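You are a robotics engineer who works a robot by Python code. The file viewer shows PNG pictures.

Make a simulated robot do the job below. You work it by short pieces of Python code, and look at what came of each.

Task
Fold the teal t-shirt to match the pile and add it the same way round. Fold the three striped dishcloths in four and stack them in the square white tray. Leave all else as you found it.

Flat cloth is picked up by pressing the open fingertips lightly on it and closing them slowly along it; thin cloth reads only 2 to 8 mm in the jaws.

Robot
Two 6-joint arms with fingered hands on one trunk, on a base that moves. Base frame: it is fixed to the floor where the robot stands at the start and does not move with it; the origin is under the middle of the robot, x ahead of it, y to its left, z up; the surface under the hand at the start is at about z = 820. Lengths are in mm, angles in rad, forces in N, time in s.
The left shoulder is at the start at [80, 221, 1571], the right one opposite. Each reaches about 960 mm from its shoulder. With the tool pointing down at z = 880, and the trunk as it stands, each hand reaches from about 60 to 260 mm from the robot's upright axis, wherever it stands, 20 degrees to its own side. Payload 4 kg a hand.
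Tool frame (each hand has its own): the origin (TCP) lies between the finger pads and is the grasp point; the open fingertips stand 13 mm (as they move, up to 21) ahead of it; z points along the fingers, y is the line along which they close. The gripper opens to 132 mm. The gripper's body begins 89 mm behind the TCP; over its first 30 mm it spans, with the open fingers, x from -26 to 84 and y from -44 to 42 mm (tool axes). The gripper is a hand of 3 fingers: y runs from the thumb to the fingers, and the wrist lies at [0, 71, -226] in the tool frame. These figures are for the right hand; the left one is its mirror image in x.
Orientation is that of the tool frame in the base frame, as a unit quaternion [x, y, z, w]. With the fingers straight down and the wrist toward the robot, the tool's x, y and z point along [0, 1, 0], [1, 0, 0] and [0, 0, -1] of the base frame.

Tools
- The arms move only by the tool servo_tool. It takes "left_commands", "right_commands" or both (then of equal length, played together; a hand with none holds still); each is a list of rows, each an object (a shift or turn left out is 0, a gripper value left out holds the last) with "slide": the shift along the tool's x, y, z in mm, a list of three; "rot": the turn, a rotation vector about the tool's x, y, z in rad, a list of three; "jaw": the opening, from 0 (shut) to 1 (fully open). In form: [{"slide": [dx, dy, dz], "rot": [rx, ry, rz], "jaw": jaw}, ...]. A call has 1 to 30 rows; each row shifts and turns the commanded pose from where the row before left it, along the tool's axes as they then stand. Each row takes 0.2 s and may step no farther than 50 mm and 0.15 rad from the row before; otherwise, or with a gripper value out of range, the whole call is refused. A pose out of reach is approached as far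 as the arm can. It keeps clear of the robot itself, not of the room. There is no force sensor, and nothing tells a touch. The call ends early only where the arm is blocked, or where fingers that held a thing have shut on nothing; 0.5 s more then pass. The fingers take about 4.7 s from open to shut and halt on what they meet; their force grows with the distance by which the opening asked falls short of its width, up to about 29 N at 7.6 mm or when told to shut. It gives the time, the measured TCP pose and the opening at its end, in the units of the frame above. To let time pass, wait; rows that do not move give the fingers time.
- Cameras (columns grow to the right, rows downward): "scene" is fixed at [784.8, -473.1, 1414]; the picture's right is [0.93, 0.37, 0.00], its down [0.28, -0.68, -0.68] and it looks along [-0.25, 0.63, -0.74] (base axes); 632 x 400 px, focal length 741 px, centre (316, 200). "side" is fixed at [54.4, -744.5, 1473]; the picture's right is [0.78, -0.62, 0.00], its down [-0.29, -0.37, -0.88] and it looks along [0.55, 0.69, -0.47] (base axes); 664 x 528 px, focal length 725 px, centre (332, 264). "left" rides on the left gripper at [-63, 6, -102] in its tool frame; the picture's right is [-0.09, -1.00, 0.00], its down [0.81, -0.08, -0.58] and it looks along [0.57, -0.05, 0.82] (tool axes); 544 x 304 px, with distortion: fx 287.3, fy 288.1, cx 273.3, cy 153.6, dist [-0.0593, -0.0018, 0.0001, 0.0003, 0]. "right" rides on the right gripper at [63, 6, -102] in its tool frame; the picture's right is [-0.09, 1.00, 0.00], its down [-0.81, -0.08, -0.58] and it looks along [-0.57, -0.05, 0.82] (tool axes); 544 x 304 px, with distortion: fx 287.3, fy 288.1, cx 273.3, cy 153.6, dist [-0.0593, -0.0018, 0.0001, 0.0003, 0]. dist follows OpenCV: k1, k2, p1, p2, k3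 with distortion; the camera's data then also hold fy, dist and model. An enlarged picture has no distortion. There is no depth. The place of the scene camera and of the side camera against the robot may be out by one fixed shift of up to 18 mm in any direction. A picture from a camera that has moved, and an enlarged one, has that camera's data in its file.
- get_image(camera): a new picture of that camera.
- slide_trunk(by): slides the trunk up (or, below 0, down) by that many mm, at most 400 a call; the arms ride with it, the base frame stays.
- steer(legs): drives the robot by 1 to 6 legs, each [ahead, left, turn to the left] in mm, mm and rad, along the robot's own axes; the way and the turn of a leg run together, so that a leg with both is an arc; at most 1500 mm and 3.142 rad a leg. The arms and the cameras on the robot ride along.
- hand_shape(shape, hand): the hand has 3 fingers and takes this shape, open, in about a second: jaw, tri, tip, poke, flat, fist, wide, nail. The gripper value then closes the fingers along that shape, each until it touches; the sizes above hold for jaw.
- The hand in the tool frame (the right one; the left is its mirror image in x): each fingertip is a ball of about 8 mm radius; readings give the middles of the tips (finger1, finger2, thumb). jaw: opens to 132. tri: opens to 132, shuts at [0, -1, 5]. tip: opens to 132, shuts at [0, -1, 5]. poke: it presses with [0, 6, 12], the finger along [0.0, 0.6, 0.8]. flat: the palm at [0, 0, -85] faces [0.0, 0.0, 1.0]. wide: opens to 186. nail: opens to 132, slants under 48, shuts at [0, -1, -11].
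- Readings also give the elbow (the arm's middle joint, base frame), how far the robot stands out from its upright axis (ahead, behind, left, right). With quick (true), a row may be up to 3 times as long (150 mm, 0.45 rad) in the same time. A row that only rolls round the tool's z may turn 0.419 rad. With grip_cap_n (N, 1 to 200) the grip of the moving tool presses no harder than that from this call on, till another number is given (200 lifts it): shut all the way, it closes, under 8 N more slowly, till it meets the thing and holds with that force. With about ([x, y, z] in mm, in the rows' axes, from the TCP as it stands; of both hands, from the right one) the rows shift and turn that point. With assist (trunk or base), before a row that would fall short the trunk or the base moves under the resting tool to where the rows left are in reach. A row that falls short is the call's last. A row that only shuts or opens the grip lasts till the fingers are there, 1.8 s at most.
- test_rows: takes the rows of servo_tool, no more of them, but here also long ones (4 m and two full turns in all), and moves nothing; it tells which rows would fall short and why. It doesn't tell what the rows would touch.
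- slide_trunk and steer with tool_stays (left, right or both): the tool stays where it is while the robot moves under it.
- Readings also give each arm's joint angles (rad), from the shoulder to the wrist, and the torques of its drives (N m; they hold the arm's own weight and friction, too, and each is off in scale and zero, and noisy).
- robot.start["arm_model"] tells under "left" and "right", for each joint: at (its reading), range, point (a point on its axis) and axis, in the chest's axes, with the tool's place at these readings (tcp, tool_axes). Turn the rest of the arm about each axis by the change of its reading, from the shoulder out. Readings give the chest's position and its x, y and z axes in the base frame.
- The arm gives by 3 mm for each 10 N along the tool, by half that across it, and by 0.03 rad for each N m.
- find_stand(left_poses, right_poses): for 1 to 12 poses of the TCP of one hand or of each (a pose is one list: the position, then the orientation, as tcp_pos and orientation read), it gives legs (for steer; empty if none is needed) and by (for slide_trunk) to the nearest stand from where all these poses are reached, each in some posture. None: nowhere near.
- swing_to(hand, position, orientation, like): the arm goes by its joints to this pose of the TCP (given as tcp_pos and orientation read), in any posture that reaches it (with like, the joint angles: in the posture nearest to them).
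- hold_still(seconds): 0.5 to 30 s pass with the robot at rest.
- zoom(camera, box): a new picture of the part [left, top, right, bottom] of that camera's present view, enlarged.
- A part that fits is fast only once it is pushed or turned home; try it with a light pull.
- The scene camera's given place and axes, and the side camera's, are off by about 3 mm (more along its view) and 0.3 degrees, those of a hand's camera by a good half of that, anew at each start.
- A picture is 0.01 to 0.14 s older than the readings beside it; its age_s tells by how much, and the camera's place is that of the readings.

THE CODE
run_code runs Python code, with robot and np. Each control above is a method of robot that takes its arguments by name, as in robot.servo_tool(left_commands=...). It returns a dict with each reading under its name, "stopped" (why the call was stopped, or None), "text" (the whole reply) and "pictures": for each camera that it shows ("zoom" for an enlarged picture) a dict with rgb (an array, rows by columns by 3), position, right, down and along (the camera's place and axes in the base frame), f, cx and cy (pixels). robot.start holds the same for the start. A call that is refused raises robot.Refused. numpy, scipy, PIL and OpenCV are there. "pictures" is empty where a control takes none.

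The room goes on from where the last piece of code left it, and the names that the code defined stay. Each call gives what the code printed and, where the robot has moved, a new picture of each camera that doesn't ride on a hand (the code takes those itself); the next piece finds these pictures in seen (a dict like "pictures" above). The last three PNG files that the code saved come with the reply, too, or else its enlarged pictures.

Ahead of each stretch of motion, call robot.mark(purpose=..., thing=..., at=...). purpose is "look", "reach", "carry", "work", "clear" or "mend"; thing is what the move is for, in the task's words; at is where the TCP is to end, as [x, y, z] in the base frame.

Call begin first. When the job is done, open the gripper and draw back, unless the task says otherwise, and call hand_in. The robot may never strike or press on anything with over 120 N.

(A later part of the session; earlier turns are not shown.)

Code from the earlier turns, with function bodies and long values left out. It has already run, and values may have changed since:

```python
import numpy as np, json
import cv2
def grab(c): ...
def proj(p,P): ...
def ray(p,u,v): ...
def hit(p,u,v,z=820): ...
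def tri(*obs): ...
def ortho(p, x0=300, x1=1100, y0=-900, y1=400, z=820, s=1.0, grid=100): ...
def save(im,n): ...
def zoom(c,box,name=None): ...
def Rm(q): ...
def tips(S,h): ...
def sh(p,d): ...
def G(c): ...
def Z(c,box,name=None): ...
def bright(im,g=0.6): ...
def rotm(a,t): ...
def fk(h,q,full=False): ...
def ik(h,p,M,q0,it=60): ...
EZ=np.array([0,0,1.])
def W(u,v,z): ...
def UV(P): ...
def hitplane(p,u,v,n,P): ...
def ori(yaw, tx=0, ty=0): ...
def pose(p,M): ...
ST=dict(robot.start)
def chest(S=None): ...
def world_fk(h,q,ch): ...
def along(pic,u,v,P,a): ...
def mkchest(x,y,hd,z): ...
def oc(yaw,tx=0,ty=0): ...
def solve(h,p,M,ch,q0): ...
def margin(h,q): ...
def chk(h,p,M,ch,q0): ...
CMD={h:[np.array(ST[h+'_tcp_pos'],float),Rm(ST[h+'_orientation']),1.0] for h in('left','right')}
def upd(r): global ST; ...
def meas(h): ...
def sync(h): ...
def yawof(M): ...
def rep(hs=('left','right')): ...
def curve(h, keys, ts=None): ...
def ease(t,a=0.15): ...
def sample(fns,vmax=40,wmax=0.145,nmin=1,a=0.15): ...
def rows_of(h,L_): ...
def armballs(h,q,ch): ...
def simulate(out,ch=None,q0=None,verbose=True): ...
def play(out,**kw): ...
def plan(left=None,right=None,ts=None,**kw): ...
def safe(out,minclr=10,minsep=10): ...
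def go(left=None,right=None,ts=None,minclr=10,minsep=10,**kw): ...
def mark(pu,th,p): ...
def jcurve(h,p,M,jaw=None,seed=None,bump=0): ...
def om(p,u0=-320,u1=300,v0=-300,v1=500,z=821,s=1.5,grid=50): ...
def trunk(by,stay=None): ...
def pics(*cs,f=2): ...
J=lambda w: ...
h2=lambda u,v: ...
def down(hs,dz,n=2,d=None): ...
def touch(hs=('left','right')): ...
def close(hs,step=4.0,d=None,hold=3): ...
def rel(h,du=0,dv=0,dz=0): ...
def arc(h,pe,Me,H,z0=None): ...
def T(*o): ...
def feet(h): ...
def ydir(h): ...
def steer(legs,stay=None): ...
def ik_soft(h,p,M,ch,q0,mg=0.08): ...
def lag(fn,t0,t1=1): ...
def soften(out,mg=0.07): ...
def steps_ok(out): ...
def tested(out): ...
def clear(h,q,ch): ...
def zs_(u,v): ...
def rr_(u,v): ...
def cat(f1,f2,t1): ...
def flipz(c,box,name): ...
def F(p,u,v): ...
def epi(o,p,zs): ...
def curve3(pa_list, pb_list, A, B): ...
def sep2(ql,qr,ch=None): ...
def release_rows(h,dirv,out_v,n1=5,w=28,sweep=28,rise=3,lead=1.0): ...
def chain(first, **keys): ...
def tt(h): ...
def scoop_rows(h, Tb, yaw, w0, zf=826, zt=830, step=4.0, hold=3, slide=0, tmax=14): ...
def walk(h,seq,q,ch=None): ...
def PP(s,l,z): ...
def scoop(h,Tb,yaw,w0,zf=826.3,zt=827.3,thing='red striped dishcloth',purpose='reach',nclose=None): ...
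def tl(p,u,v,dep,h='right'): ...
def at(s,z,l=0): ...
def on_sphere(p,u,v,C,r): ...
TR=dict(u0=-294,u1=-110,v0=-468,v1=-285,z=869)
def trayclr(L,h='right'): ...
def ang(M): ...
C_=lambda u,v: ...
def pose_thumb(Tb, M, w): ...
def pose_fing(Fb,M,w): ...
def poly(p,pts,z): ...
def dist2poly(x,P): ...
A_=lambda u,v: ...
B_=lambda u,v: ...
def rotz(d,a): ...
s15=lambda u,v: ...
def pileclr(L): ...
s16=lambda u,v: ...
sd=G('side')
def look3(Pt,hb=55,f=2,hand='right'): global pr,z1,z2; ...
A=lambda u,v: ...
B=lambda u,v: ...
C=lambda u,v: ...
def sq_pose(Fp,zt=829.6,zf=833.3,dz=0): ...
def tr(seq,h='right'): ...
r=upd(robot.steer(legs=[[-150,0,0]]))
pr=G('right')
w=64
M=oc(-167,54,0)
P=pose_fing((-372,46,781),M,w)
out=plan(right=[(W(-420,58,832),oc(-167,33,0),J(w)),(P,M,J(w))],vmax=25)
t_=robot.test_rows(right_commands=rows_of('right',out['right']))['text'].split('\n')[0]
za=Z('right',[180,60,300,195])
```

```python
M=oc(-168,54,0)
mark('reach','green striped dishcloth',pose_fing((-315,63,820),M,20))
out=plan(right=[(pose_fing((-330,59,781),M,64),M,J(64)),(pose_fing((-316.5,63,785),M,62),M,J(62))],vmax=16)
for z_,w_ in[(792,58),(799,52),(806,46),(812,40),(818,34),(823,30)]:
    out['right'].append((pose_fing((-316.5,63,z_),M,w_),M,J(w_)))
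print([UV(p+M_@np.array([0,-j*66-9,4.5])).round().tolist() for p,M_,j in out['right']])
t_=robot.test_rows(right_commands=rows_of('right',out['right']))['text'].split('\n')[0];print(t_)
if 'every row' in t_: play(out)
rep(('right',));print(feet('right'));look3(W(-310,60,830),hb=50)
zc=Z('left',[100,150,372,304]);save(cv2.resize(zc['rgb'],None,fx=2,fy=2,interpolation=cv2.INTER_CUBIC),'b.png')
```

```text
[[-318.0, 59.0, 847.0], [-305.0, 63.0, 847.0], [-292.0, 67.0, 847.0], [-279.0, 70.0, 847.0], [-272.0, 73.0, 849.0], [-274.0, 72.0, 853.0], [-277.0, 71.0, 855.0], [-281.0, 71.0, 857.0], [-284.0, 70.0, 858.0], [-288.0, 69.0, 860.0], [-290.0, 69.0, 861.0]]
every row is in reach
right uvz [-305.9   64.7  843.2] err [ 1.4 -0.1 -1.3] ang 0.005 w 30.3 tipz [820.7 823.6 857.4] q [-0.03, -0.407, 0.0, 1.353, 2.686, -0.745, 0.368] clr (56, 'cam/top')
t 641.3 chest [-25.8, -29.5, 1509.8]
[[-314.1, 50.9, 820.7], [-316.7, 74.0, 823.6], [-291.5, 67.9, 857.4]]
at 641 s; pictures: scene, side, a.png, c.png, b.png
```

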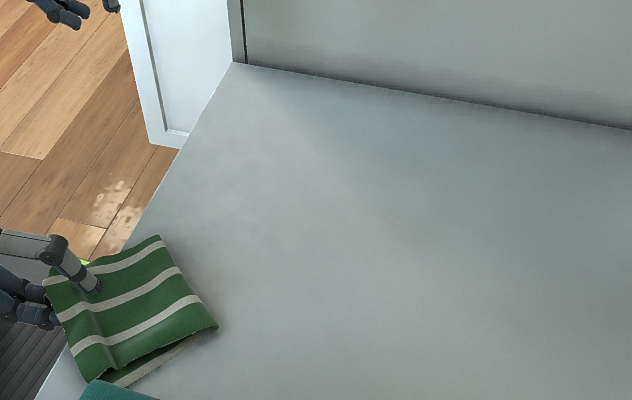

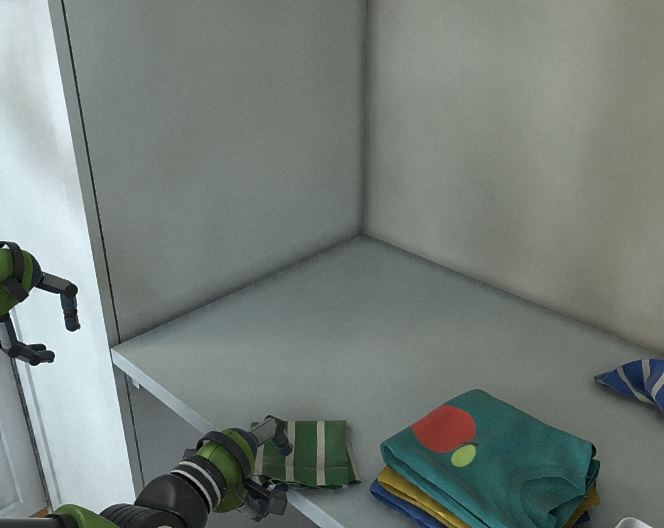

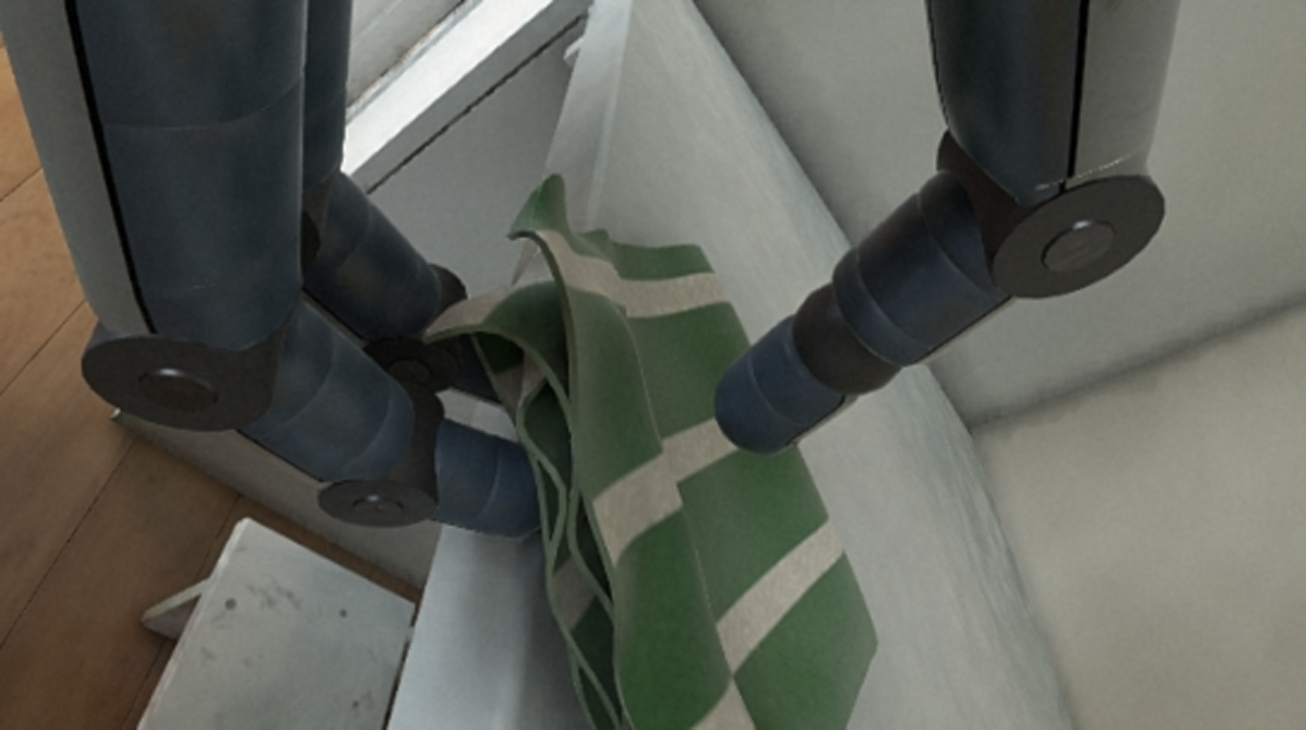

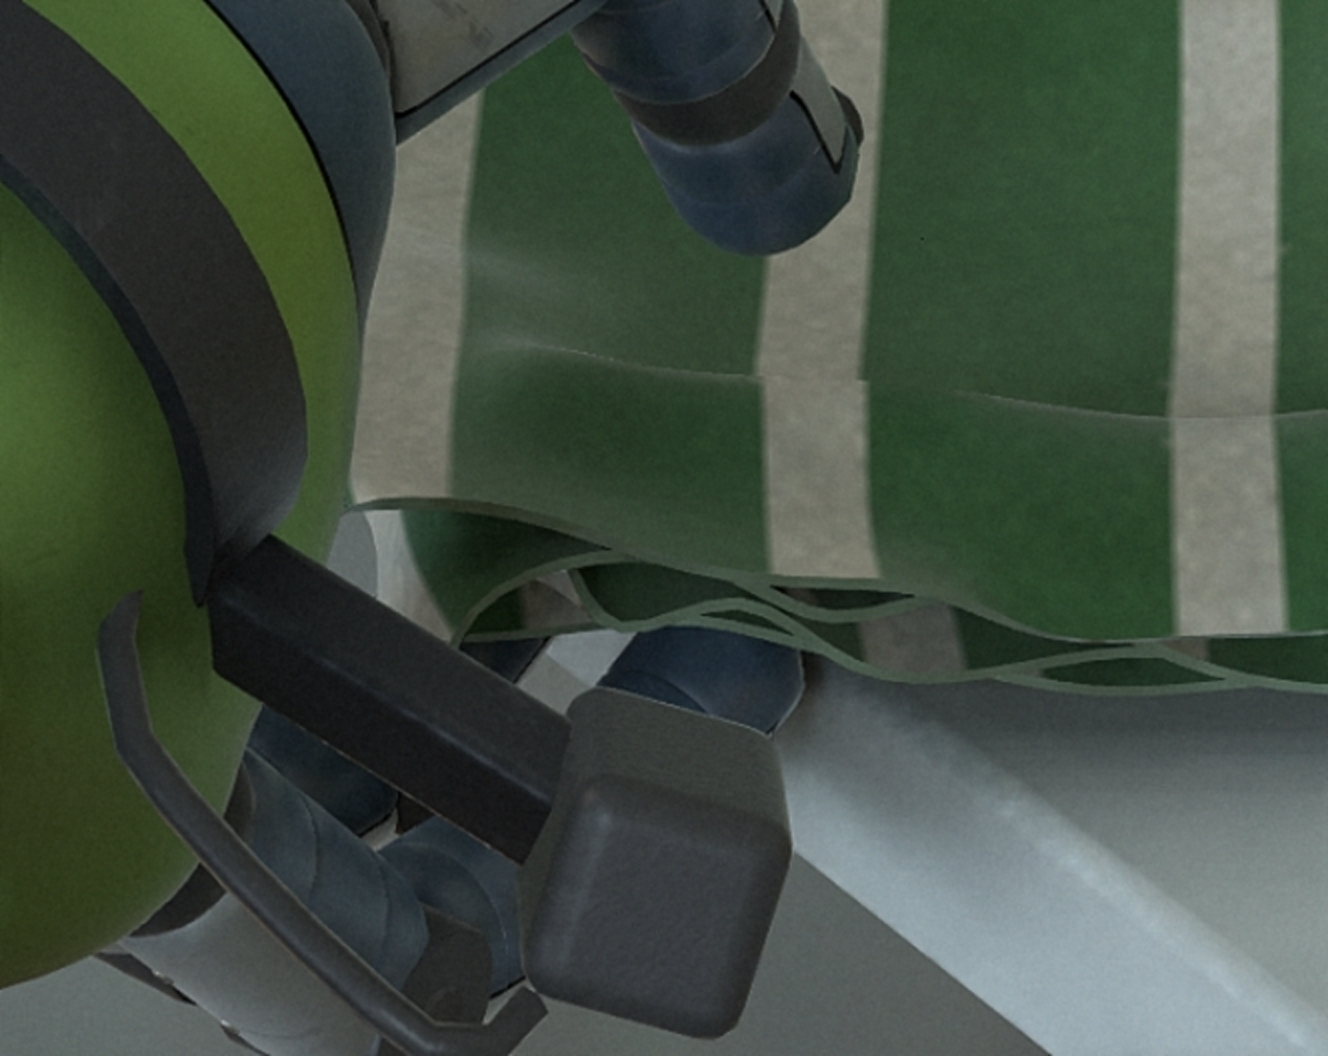

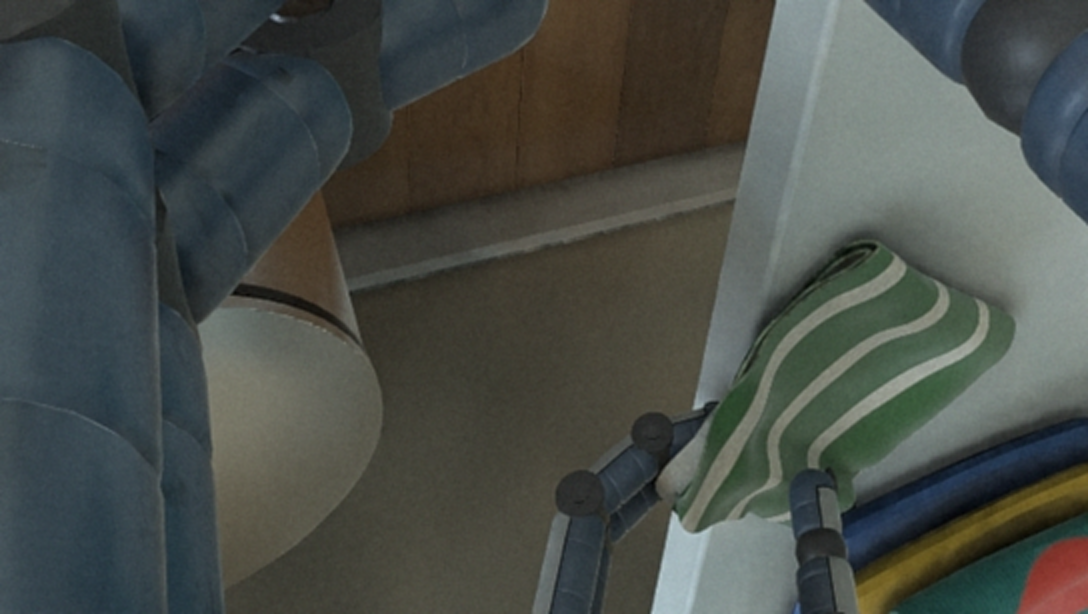

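```python
L=[]
for z_,w_,u_,v_ in[(826,25,-316,64),(828,20,-315,65),(830,14,-314,66)]:
    L.append((pose_fing((u_,v_,z_),M,w_),M,J(w_)))
Pc=pose_fing((-313.5,66,831),M,8)
L+=[(Pc,M,0)]*4
play({'right':L})
rep(('right',))
mark('carry','green striped dishcloth',W(-195,-372,1025))
out=plan(right=[(W(-302,68,862),oc(-166,46,0),0),(W(-286,72,895),oc(-160,32,0),0)],vmax=16)
t_=robot.test_rows(right_commands=rows_of('right',out['right']))['text'].split('\n')[0];print(t_)
if 'every row' in t_: play(out)
rep(('right',));look3(W(-270,65,855),hb=70)
zc=Z('left',[220,170,400,304]);save(cv2.resize(zc['rgb'],None,fx=2,fy=2,interpolation=cv2.INTER_CUBIC),'b.png')
```

```text
right uvz [-308.7   67.   842.4] err [ 1.8  0.6 -1.2] ang 0.004 w 0.0 tipz [833.2 833.1 846.1] q [-0.04, -0.41, 0.0, 1.351, 2.705, -0.749, 0.351] clr (58, 'cam/top')
t 644.0 chest [-25.6, -29.4, 1509.8]
every row is in reach
right uvz [-284.9   71.8  893.6] err [ 1.1 -0.1 -1.4] ang 0.003 w 0.0 tipz [884.8 884.3 894.5] q [-0.026, -0.41, 0.0, 1.789, 1.234, -0.447, 1.794] clr (67, 'cam/top')
t 646.5 chest [-25.4, -29.4, 1509.8]
at 647 s; pictures: scene, side, a.png, c.png, b.png
```

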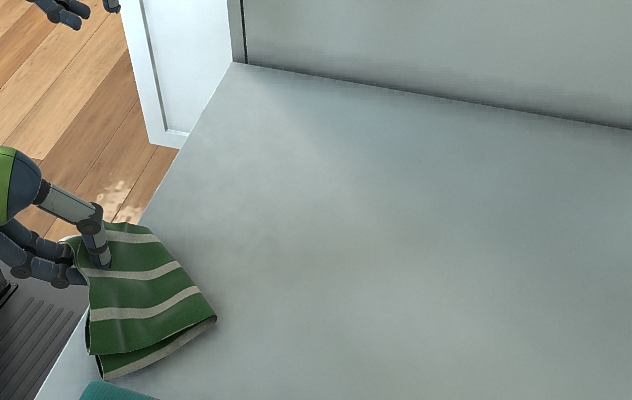

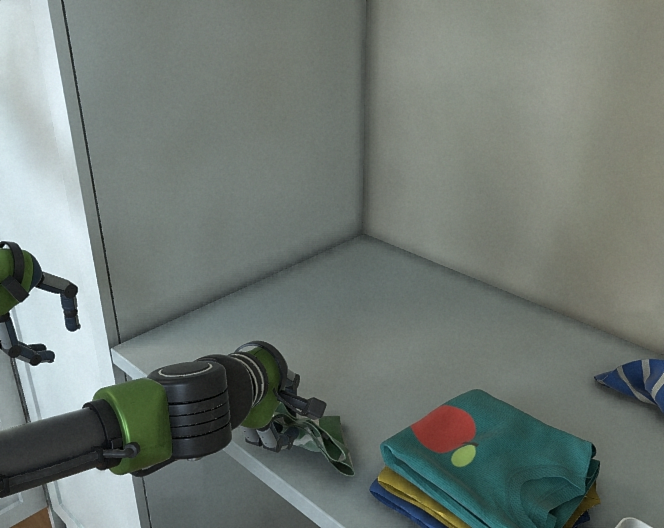

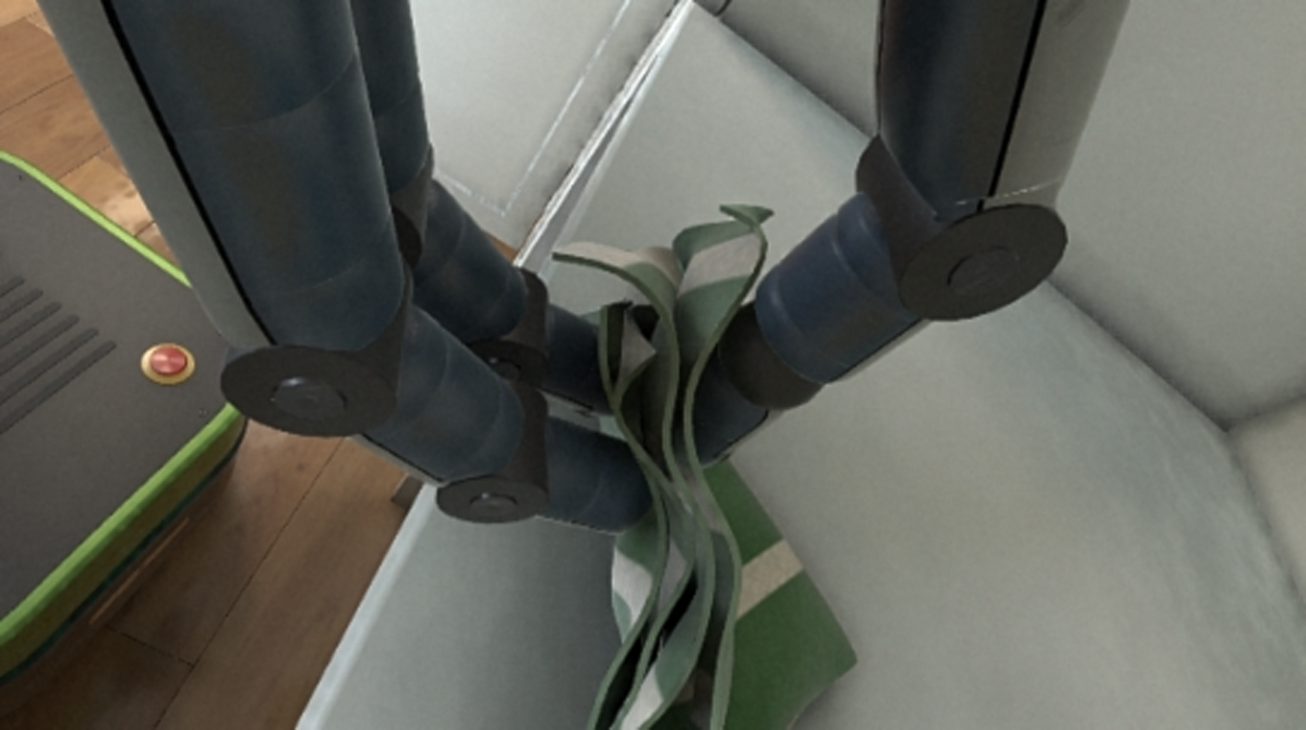

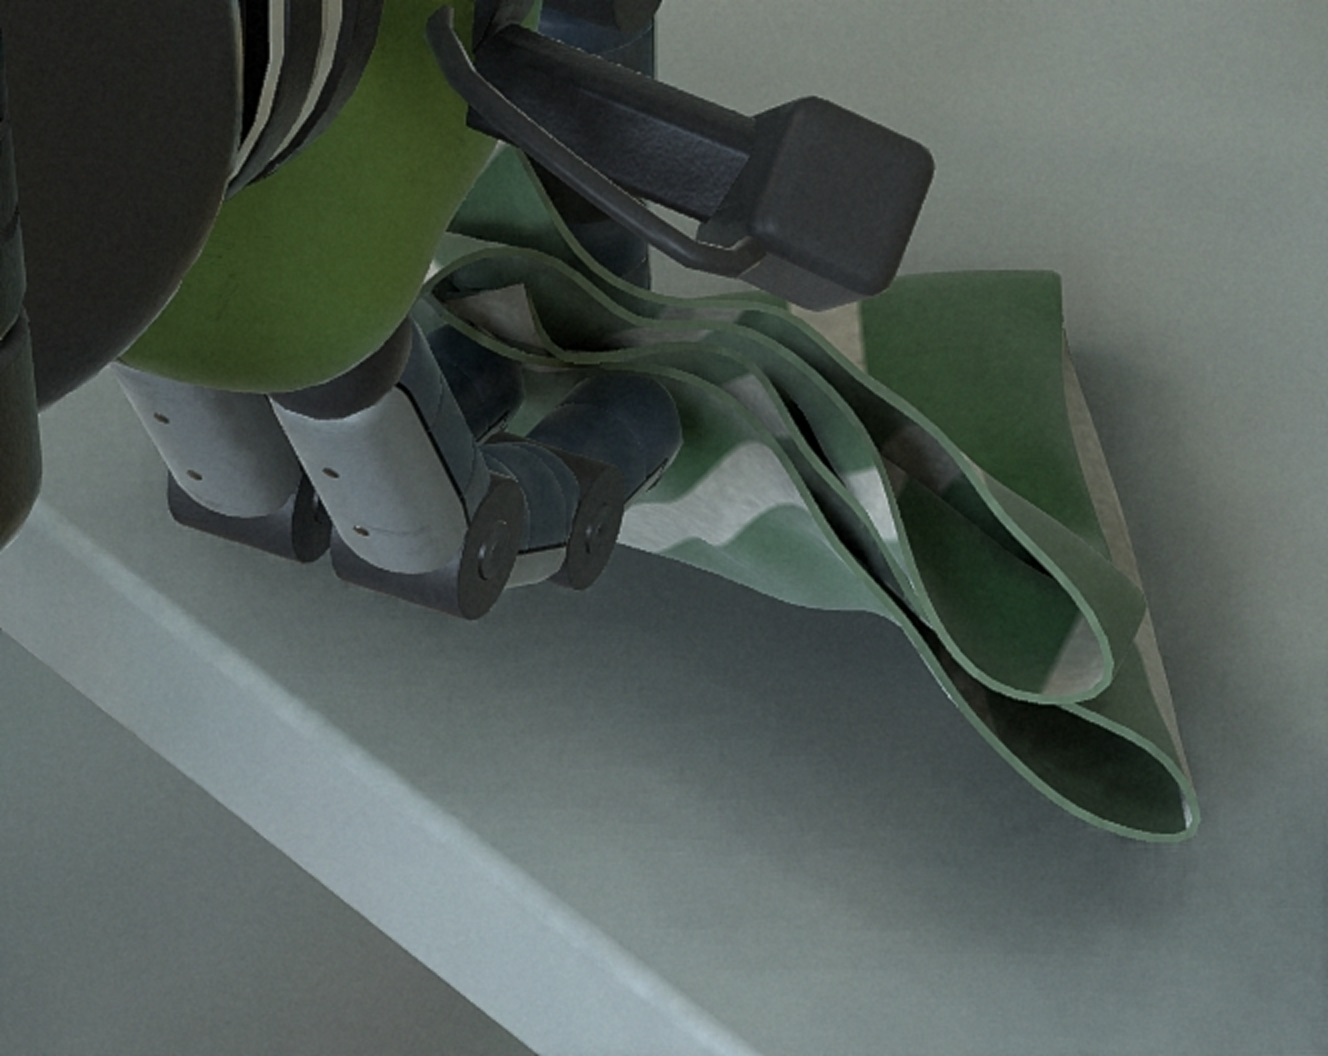

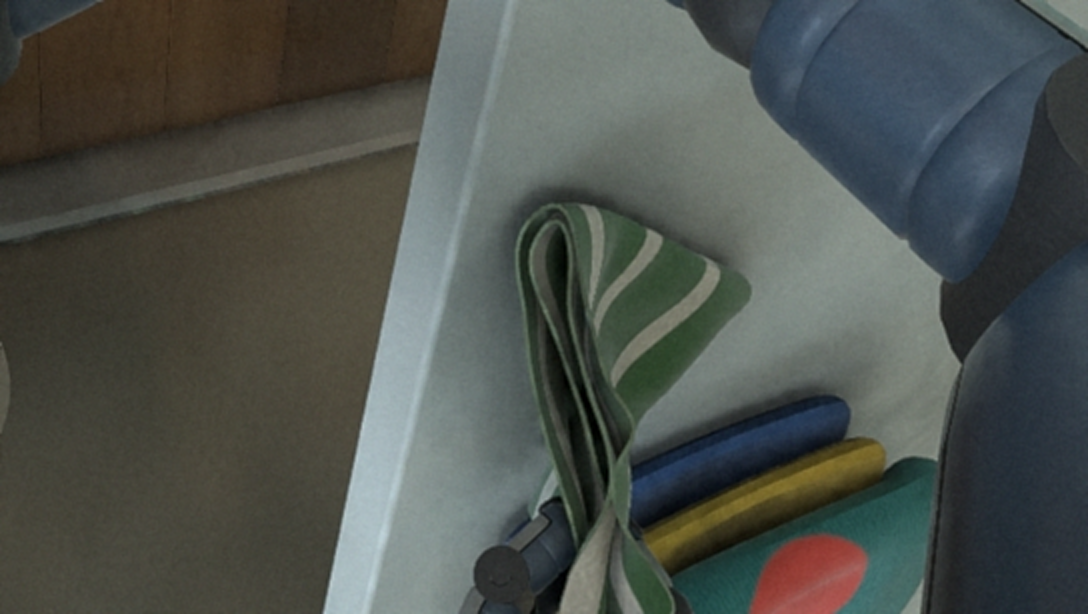

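```python
out=plan(right=[(W(-262,72,950),oc(-152,20,0),0),(W(-262,66,1010),oc(-146,10,0),0),(W(-285,50,1058),oc(-140,4,0),0)],vmax=22)
simulate(out)
t_=robot.test_rows(right_commands=rows_of('right',out['right']))['text'].split('\n')[0];print(t_)
assert 'every row' in t_
play(out)
r=upd(robot.steer(legs=[[148,0,0]]))
for h in CMD: sync(h)
rep()
look3(CMD['right'][0]-EZ*60,hb=90)
zt=Z('side',[520,400,664,528]);save(cv2.resize(zt['rgb'],None,fx=1.3,fy=1.3,interpolation=cv2.INTER_CUBIC),'a.png')
```

```text
rows 10 [ikerr,jmargin,clear,dq] {'right': [0, 0.37, (71, 'cam/top'), 0.22]} sep 218 {'right': [-0.0, -0.08, 0.0, 2.19, 0.53, -1.54, 2.47]}
every row is in reach
left uvz [-272.1  353.2  944.2] err [0. 0. 0.] ang 0.0 w 32.1 tipz [930.  928.7 950.8] q [-1.143, -0.738, 0.0, 2.162, -1.161, -1.262, -1.548] clr (35, 'cam/left')
right uvz [-135.5   31.6 1055.5] err [0. 0. 0.] ang 0.0 w 0.0 tipz [1049.5 1048.2 1051.6] q [-0.007, -0.082, 0.0, 2.196, 0.529, -1.538, 2.468] clr (244, 'cam/top')
t 651.2 chest [124.4, -29.6, 1509.8]
at 653 s; pictures: scene, side, b.png, c.png, a.png
```

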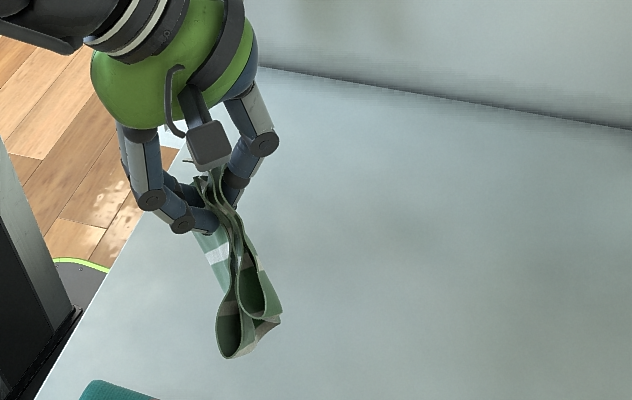

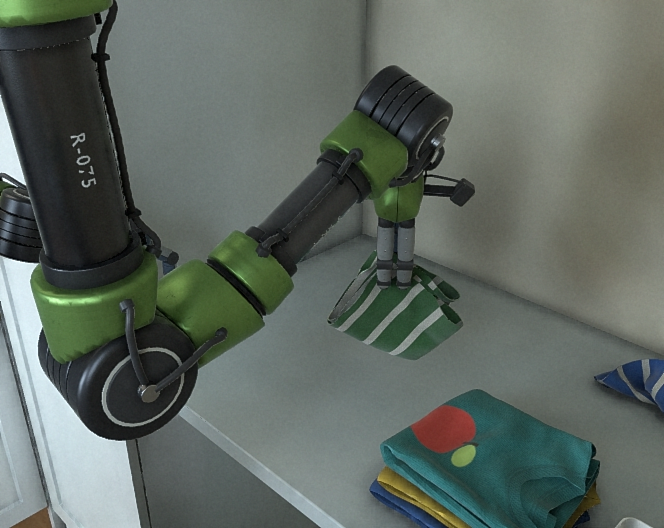

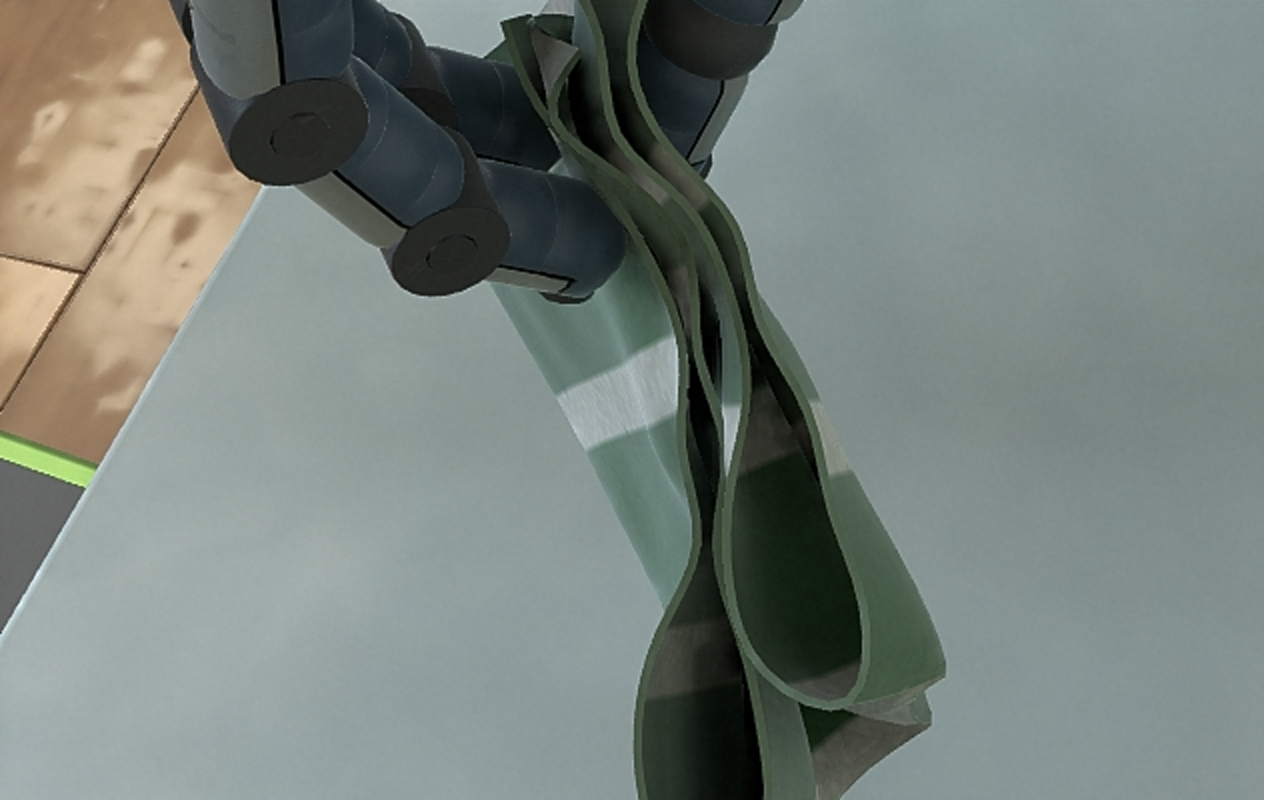

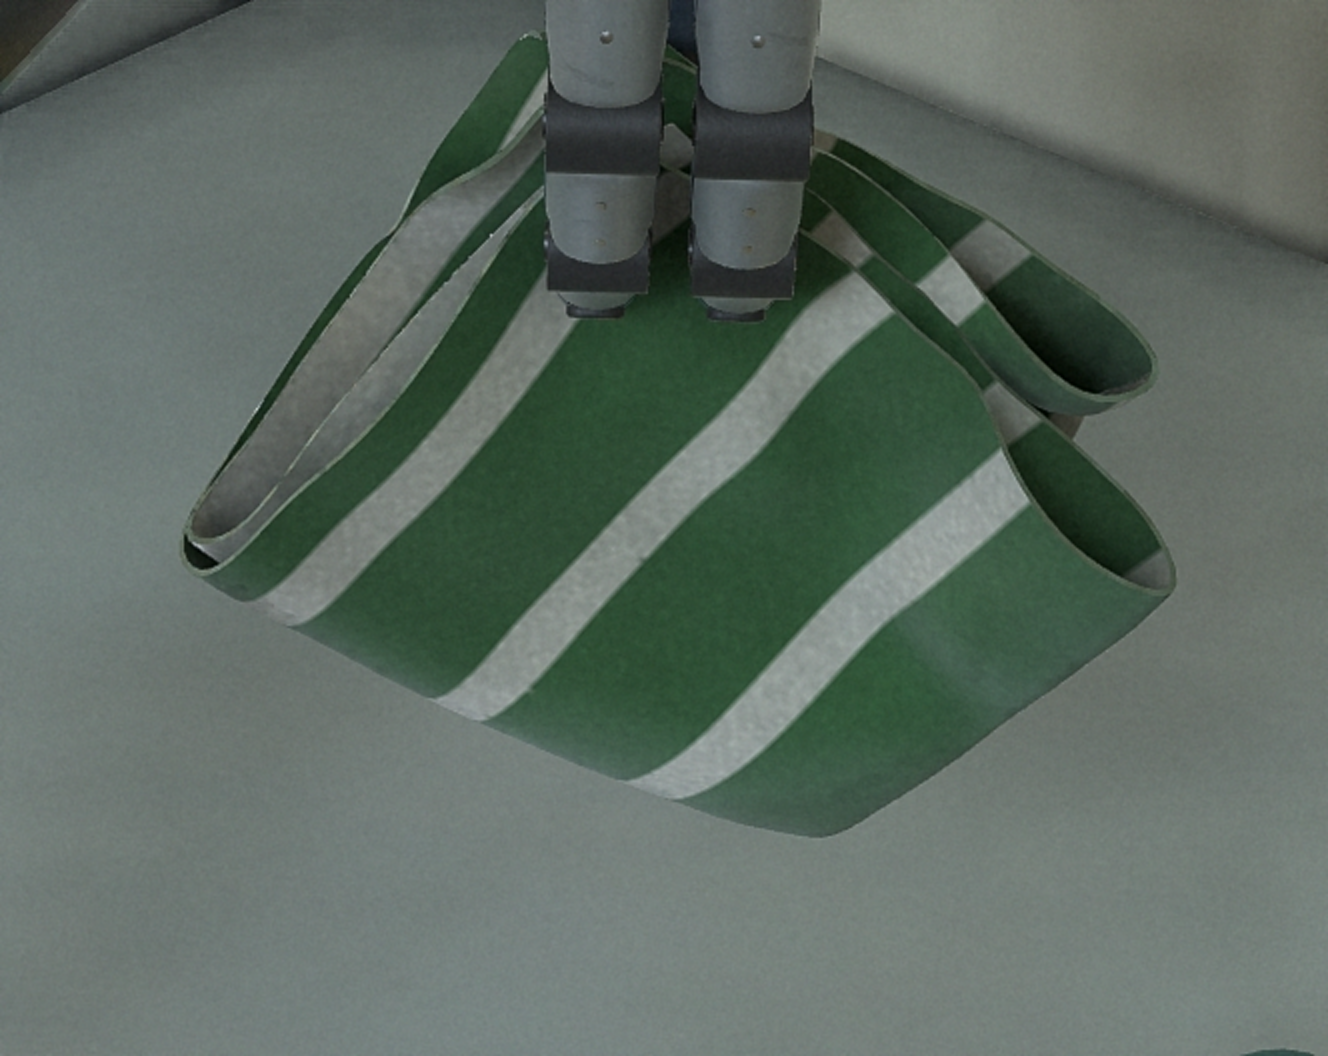

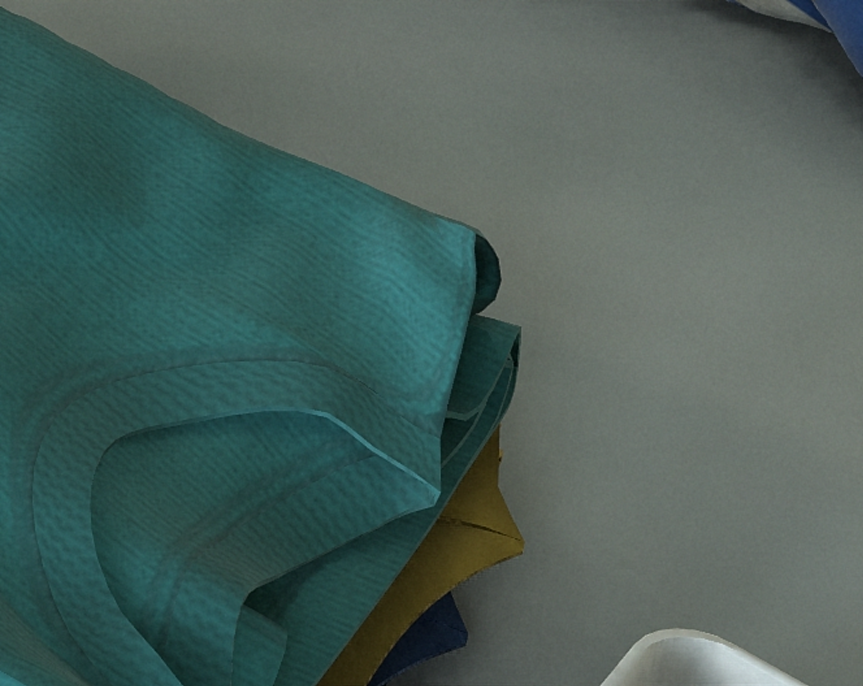

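```python
z1=Z('scene',[160,230,330,380]);save(cv2.resize(z1['rgb'],None,fx=2,fy=2,interpolation=cv2.INTER_CUBIC),'b.png')
pr=G('right');save(cv2.resize(pr['rgb'][::-1,::-1],None,fx=2.4,fy=2.4,interpolation=cv2.INTER_CUBIC),'a.png')
pl=Z('left',[130,150,400,304]);save(cv2.resize(pl['rgb'],None,fx=2,fy=2,interpolation=cv2.INTER_CUBIC),'c.png')
for r_ in (125,135,145): print(r_,on_sphere(*C(825,835),CMD['right'][0],r_))
```

```text
125 [array([-209.2,  -60.9, 1015.2]), array([-116.6,    7.9,  934.2])]
135 [array([-220.1,  -68.9, 1024.7]), array([-105.8,   16. ,  924.7])]
145 [array([-229.8,  -76.2, 1033.3]), array([-96.1,  23.2, 916.2])]
at 653 s; pictures: b.png, a.png, c.png
```

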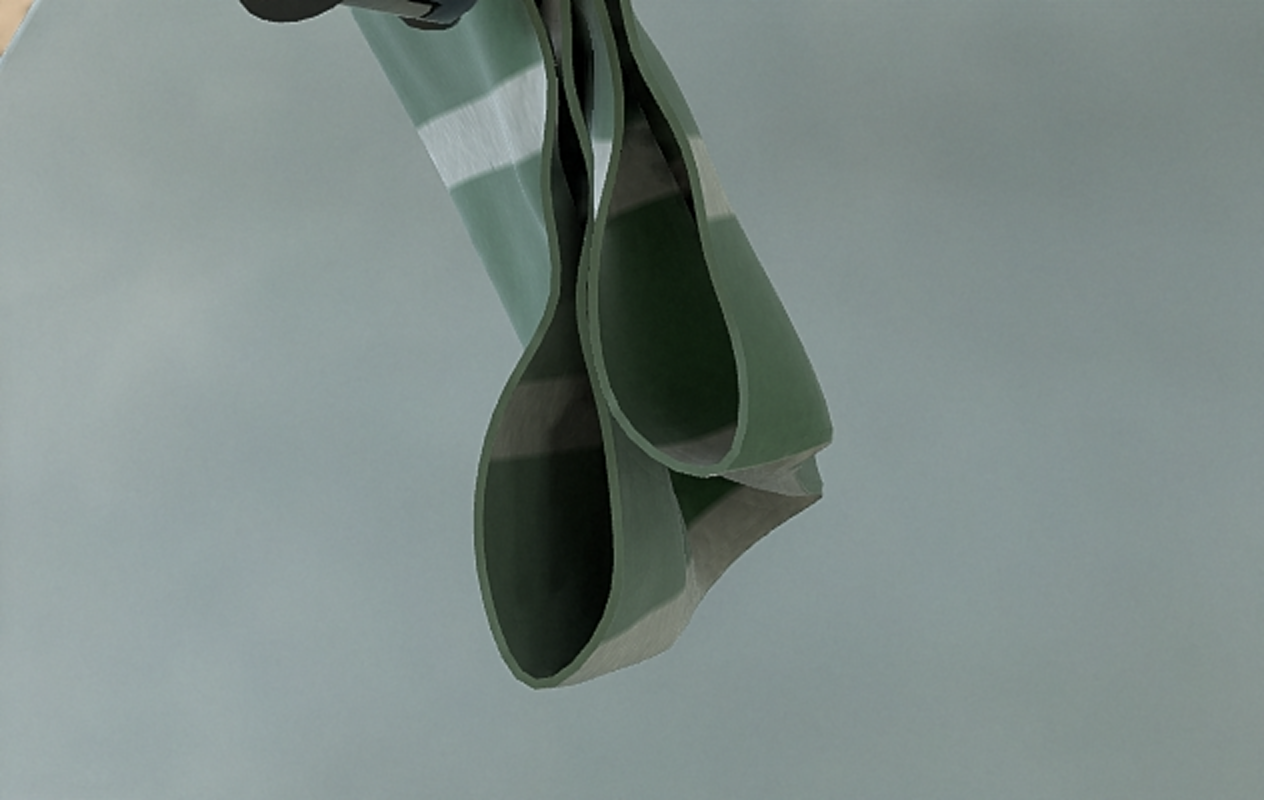

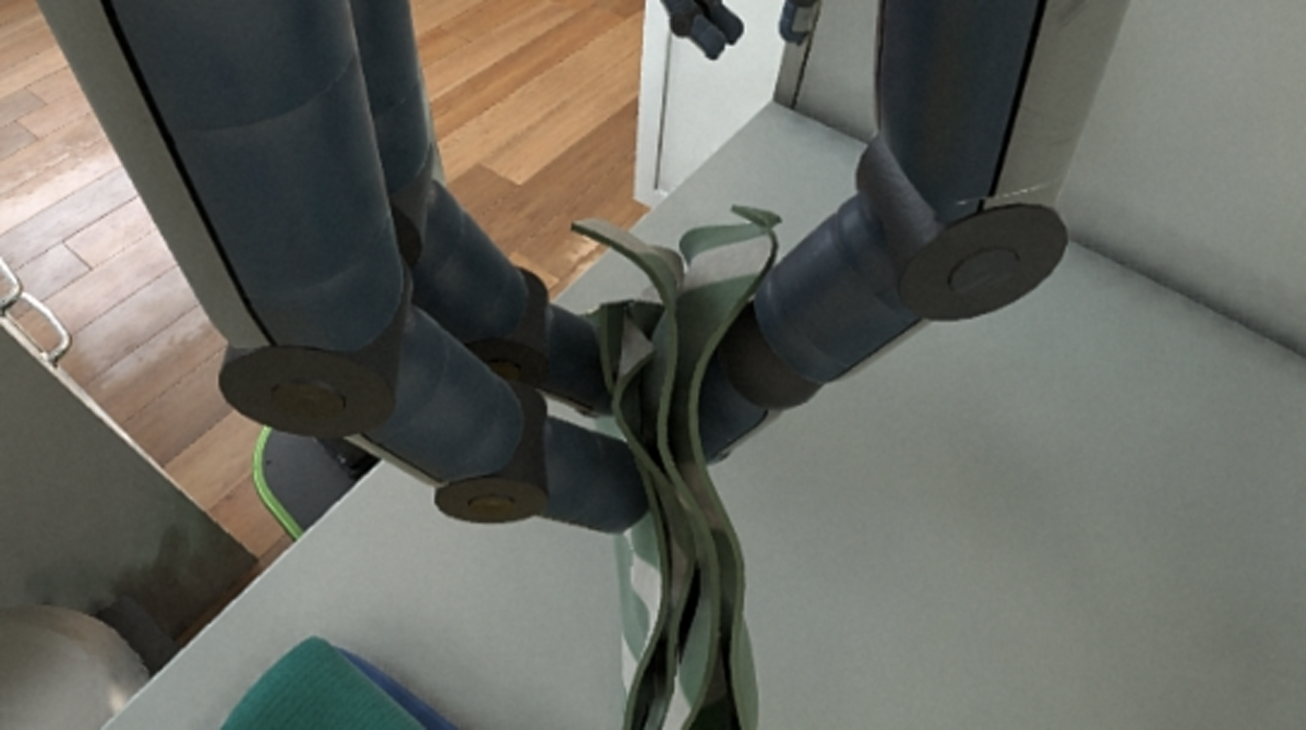

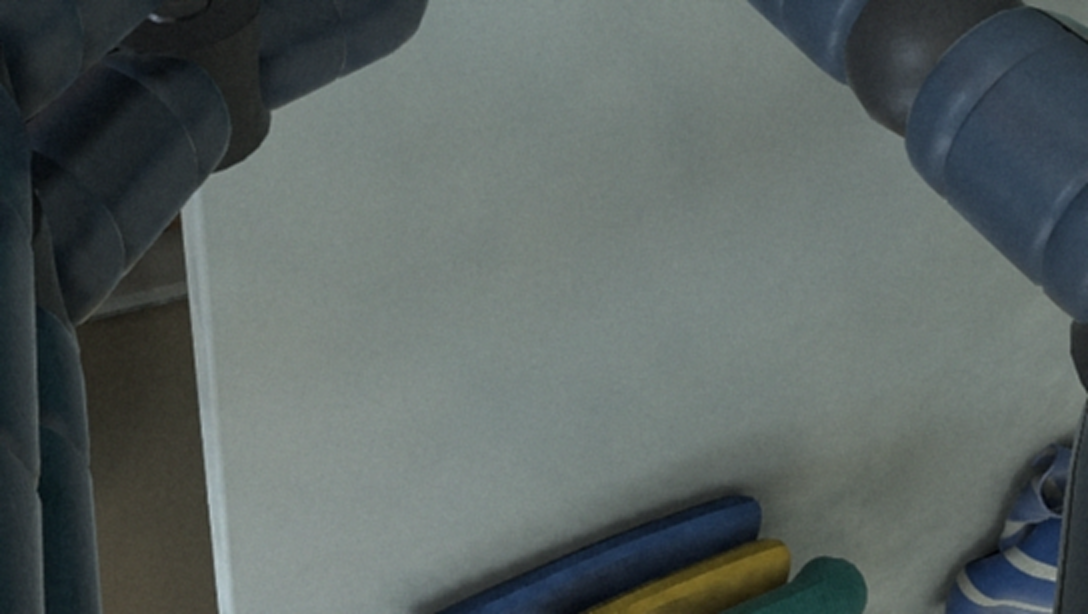

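```python
p0,M0=meas('right')
def relt(X): return (M0.T@(W(*X)-p0)).round()
Ft=T(B(820,495),C(825,835));Rb=T(B(540,685),C(1168,590));Rt=T(B(715,472),C(1150,385))
for n,X in(('F',Ft),('Rb',Rb),('Rt',Rt)): print(n,X,'rel',(X[0]-UV(p0)).round(),'tool',relt(X[0]))
for r_ in (85,95,105):
    s_=on_sphere(*C(188,555),p0,r_);print('N',r_,s_,[relt(x) for x in s_] if s_ else None)
print(TR)
```

```text
F (array([-93.4,  30.4, 916.2]), [5.6, 5.6]) rel [  42.   -1. -139.] tool [ 29. -22. 141.]
Rb (array([-100.8,  -48.7, 1002. ]), [1.8, 1.8]) rel [ 35. -80. -54.] tool [84. 29. 51.]
Rt (array([ -83.4,  -29.7, 1026.3]), [1.4, 1.4]) rel [ 52. -61. -29.] tool [81.  2. 29.]
N 85 None None
N 95 None None
N 105 [array([-235.9,   46.9, 1028.8]), array([-191.9,   90.7,  989.5])] [array([-76.,  69.,  23.]), array([-81.,   9.,  66.])]
{'u0': -294, 'u1': -110, 'v0': -468, 'v1': -285, 'z': 869}
at 653 s; pictures: none, as the robot has not moved
```

```python
q=np.array(ST['right_joint angles'])
seq=[(W(-165,-60,1058),oc(-138,6,4)),(W(-178,-220,1058),oc(-134,10,10)),(W(-186,-335,1030),oc(-128,15,10)),(W(-185,-338,968),oc(-126,15,2)),(W(-208,-370,940),oc(-125,10,0)),(W(-222,-395,900),oc(-126,0,0)),(W(-227,-406,875),oc(-128,-10,0)),(W(-228,-408,862),oc(-130,-16,0))]
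walk('right',seq,q)
print([trayclr([(p,M,J(4))]) for p,M in seq])
print(tr(seq))
print(proj(sd,W(-186,-335,1030)),proj(sd,W(-140,-318,900)),proj(sd,W(-140,-318,840)))
```

```text
r [-165.  -60. 1058.] [ 0.3  -0.13  0.    2.23  0.69 -1.63  2.18] 0 0.33 (248, 'cam/top')
   r [-178. -220. 1058.] [ 0.75  0.04  0.    2.02  0.93 -1.82  1.78] 0 0.18 (235, 'palm/camera')
   r [-186. -335. 1030.] [ 0.96  0.29  0.    1.58  1.03 -1.94  1.48] 0 0.06 (158, 'wrist/right')
   r [-185. -338.  968.] [ 0.93  0.38  0.    1.28  0.95 -1.94  1.37] 0 0.07 (135, 'wrist/right')
   r [-208. -370.  940.] [ 0.96  0.44  0.    1.13  0.82 -1.93  1.26] 0 0.08 (112, 'wrist/right')
   r [-222. -395.  900.] [ 0.94  0.44  0.    1.06  0.64 -1.79  1.18] 0 0.22 (87, 'cam/top')
   r [-227. -406.  875.] [ 0.89  0.42  0.    1.05  0.49 -1.65  1.21] 0 0.36 (62, 'cam/top')
   r [-228. -408.  862.] [ 0.85  0.4   0.    1.04  0.4  -1.56  1.27] 0 0.44 (47, 'cam/top')
[(182.5, 0, (12, 10.0, 5)), (182.0, 0, (12, 10.0, 5)), (150.4, 0, (-12, 10.0, 5)), (96.3, 0, (-12, 10.0, 5)), (83.9, 0, (-13, 27.0, -10)), (47.3, 0, (13, 27.0, -10)), (27.5, 0, (13, 27.0, -10)), (22.9, 0, (13, 27.0, -10))]
every row is in reach
[678.63924855 463.27446811] [651.17031936 529.10605955] [639.43229126 569.90401945]
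at 653 s; pictures: scene, side
```

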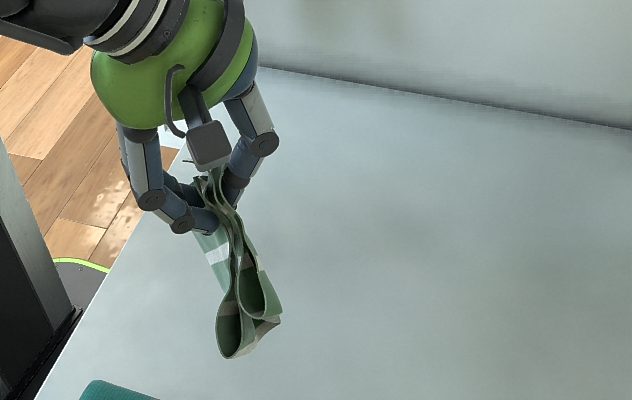

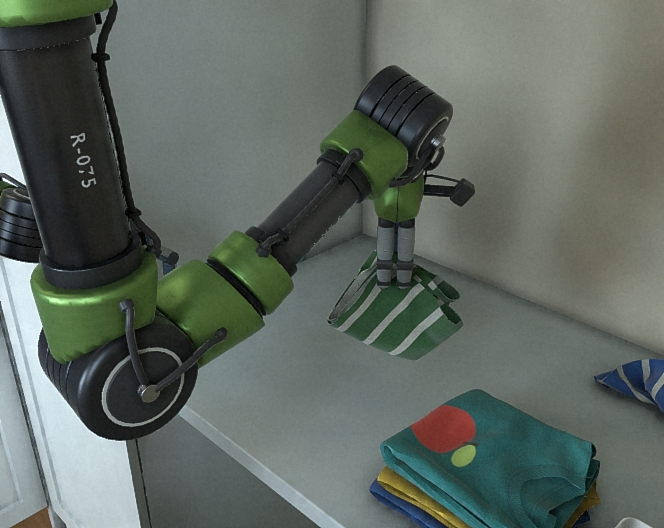

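```python
mark('carry','green striped dishcloth',W(-228,-408,862))
out=plan(right=[(W(-165,-60,1060),oc(-137,6,4),0),(W(-178,-200,1058),oc(-131,12,10),0),(W(-186,-305,1030),oc(-127,15,10),0)],vmax=32)
simulate(out)
t_=robot.test_rows(right_commands=rows_of('right',out['right']))['text'].split('\n')[0];print(t_)
assert 'every row' in t_
play(out);rep(('right',))
z2=Z('side',[524,416,664,528]);save(cv2.resize(z2['rgb'],None,fx=2,fy=2,interpolation=cv2.INTER_CUBIC),'c.png')
pr=G('right');save(cv2.resize(pr['rgb'][::-1,::-1],None,fx=2.4,fy=2.4,interpolation=cv2.INTER_CUBIC),'a.png')
```

```text
rows 13 [ikerr,jmargin,clear,dq] {'right': [0, 0.06, (185, 'wrist/right'), 0.11]} sep 218 {'right': [0.92, 0.23, 0.0, 1.67, 1.04, -1.94, 1.51]}
every row is in reach
right uvz [-188.3 -305.3 1030.6] err [-2.3 -0.6  0.6] ang 0.003 w 0.0 tipz [1025.4 1020.3 1028.5] q [0.932, 0.218, 0.0, 1.684, 1.045, -1.953, 1.515] clr (186, 'wrist/right')
t 656.3 chest [122.1, -30.6, 1509.8]
at 657 s; pictures: scene, side, c.png, a.png
```

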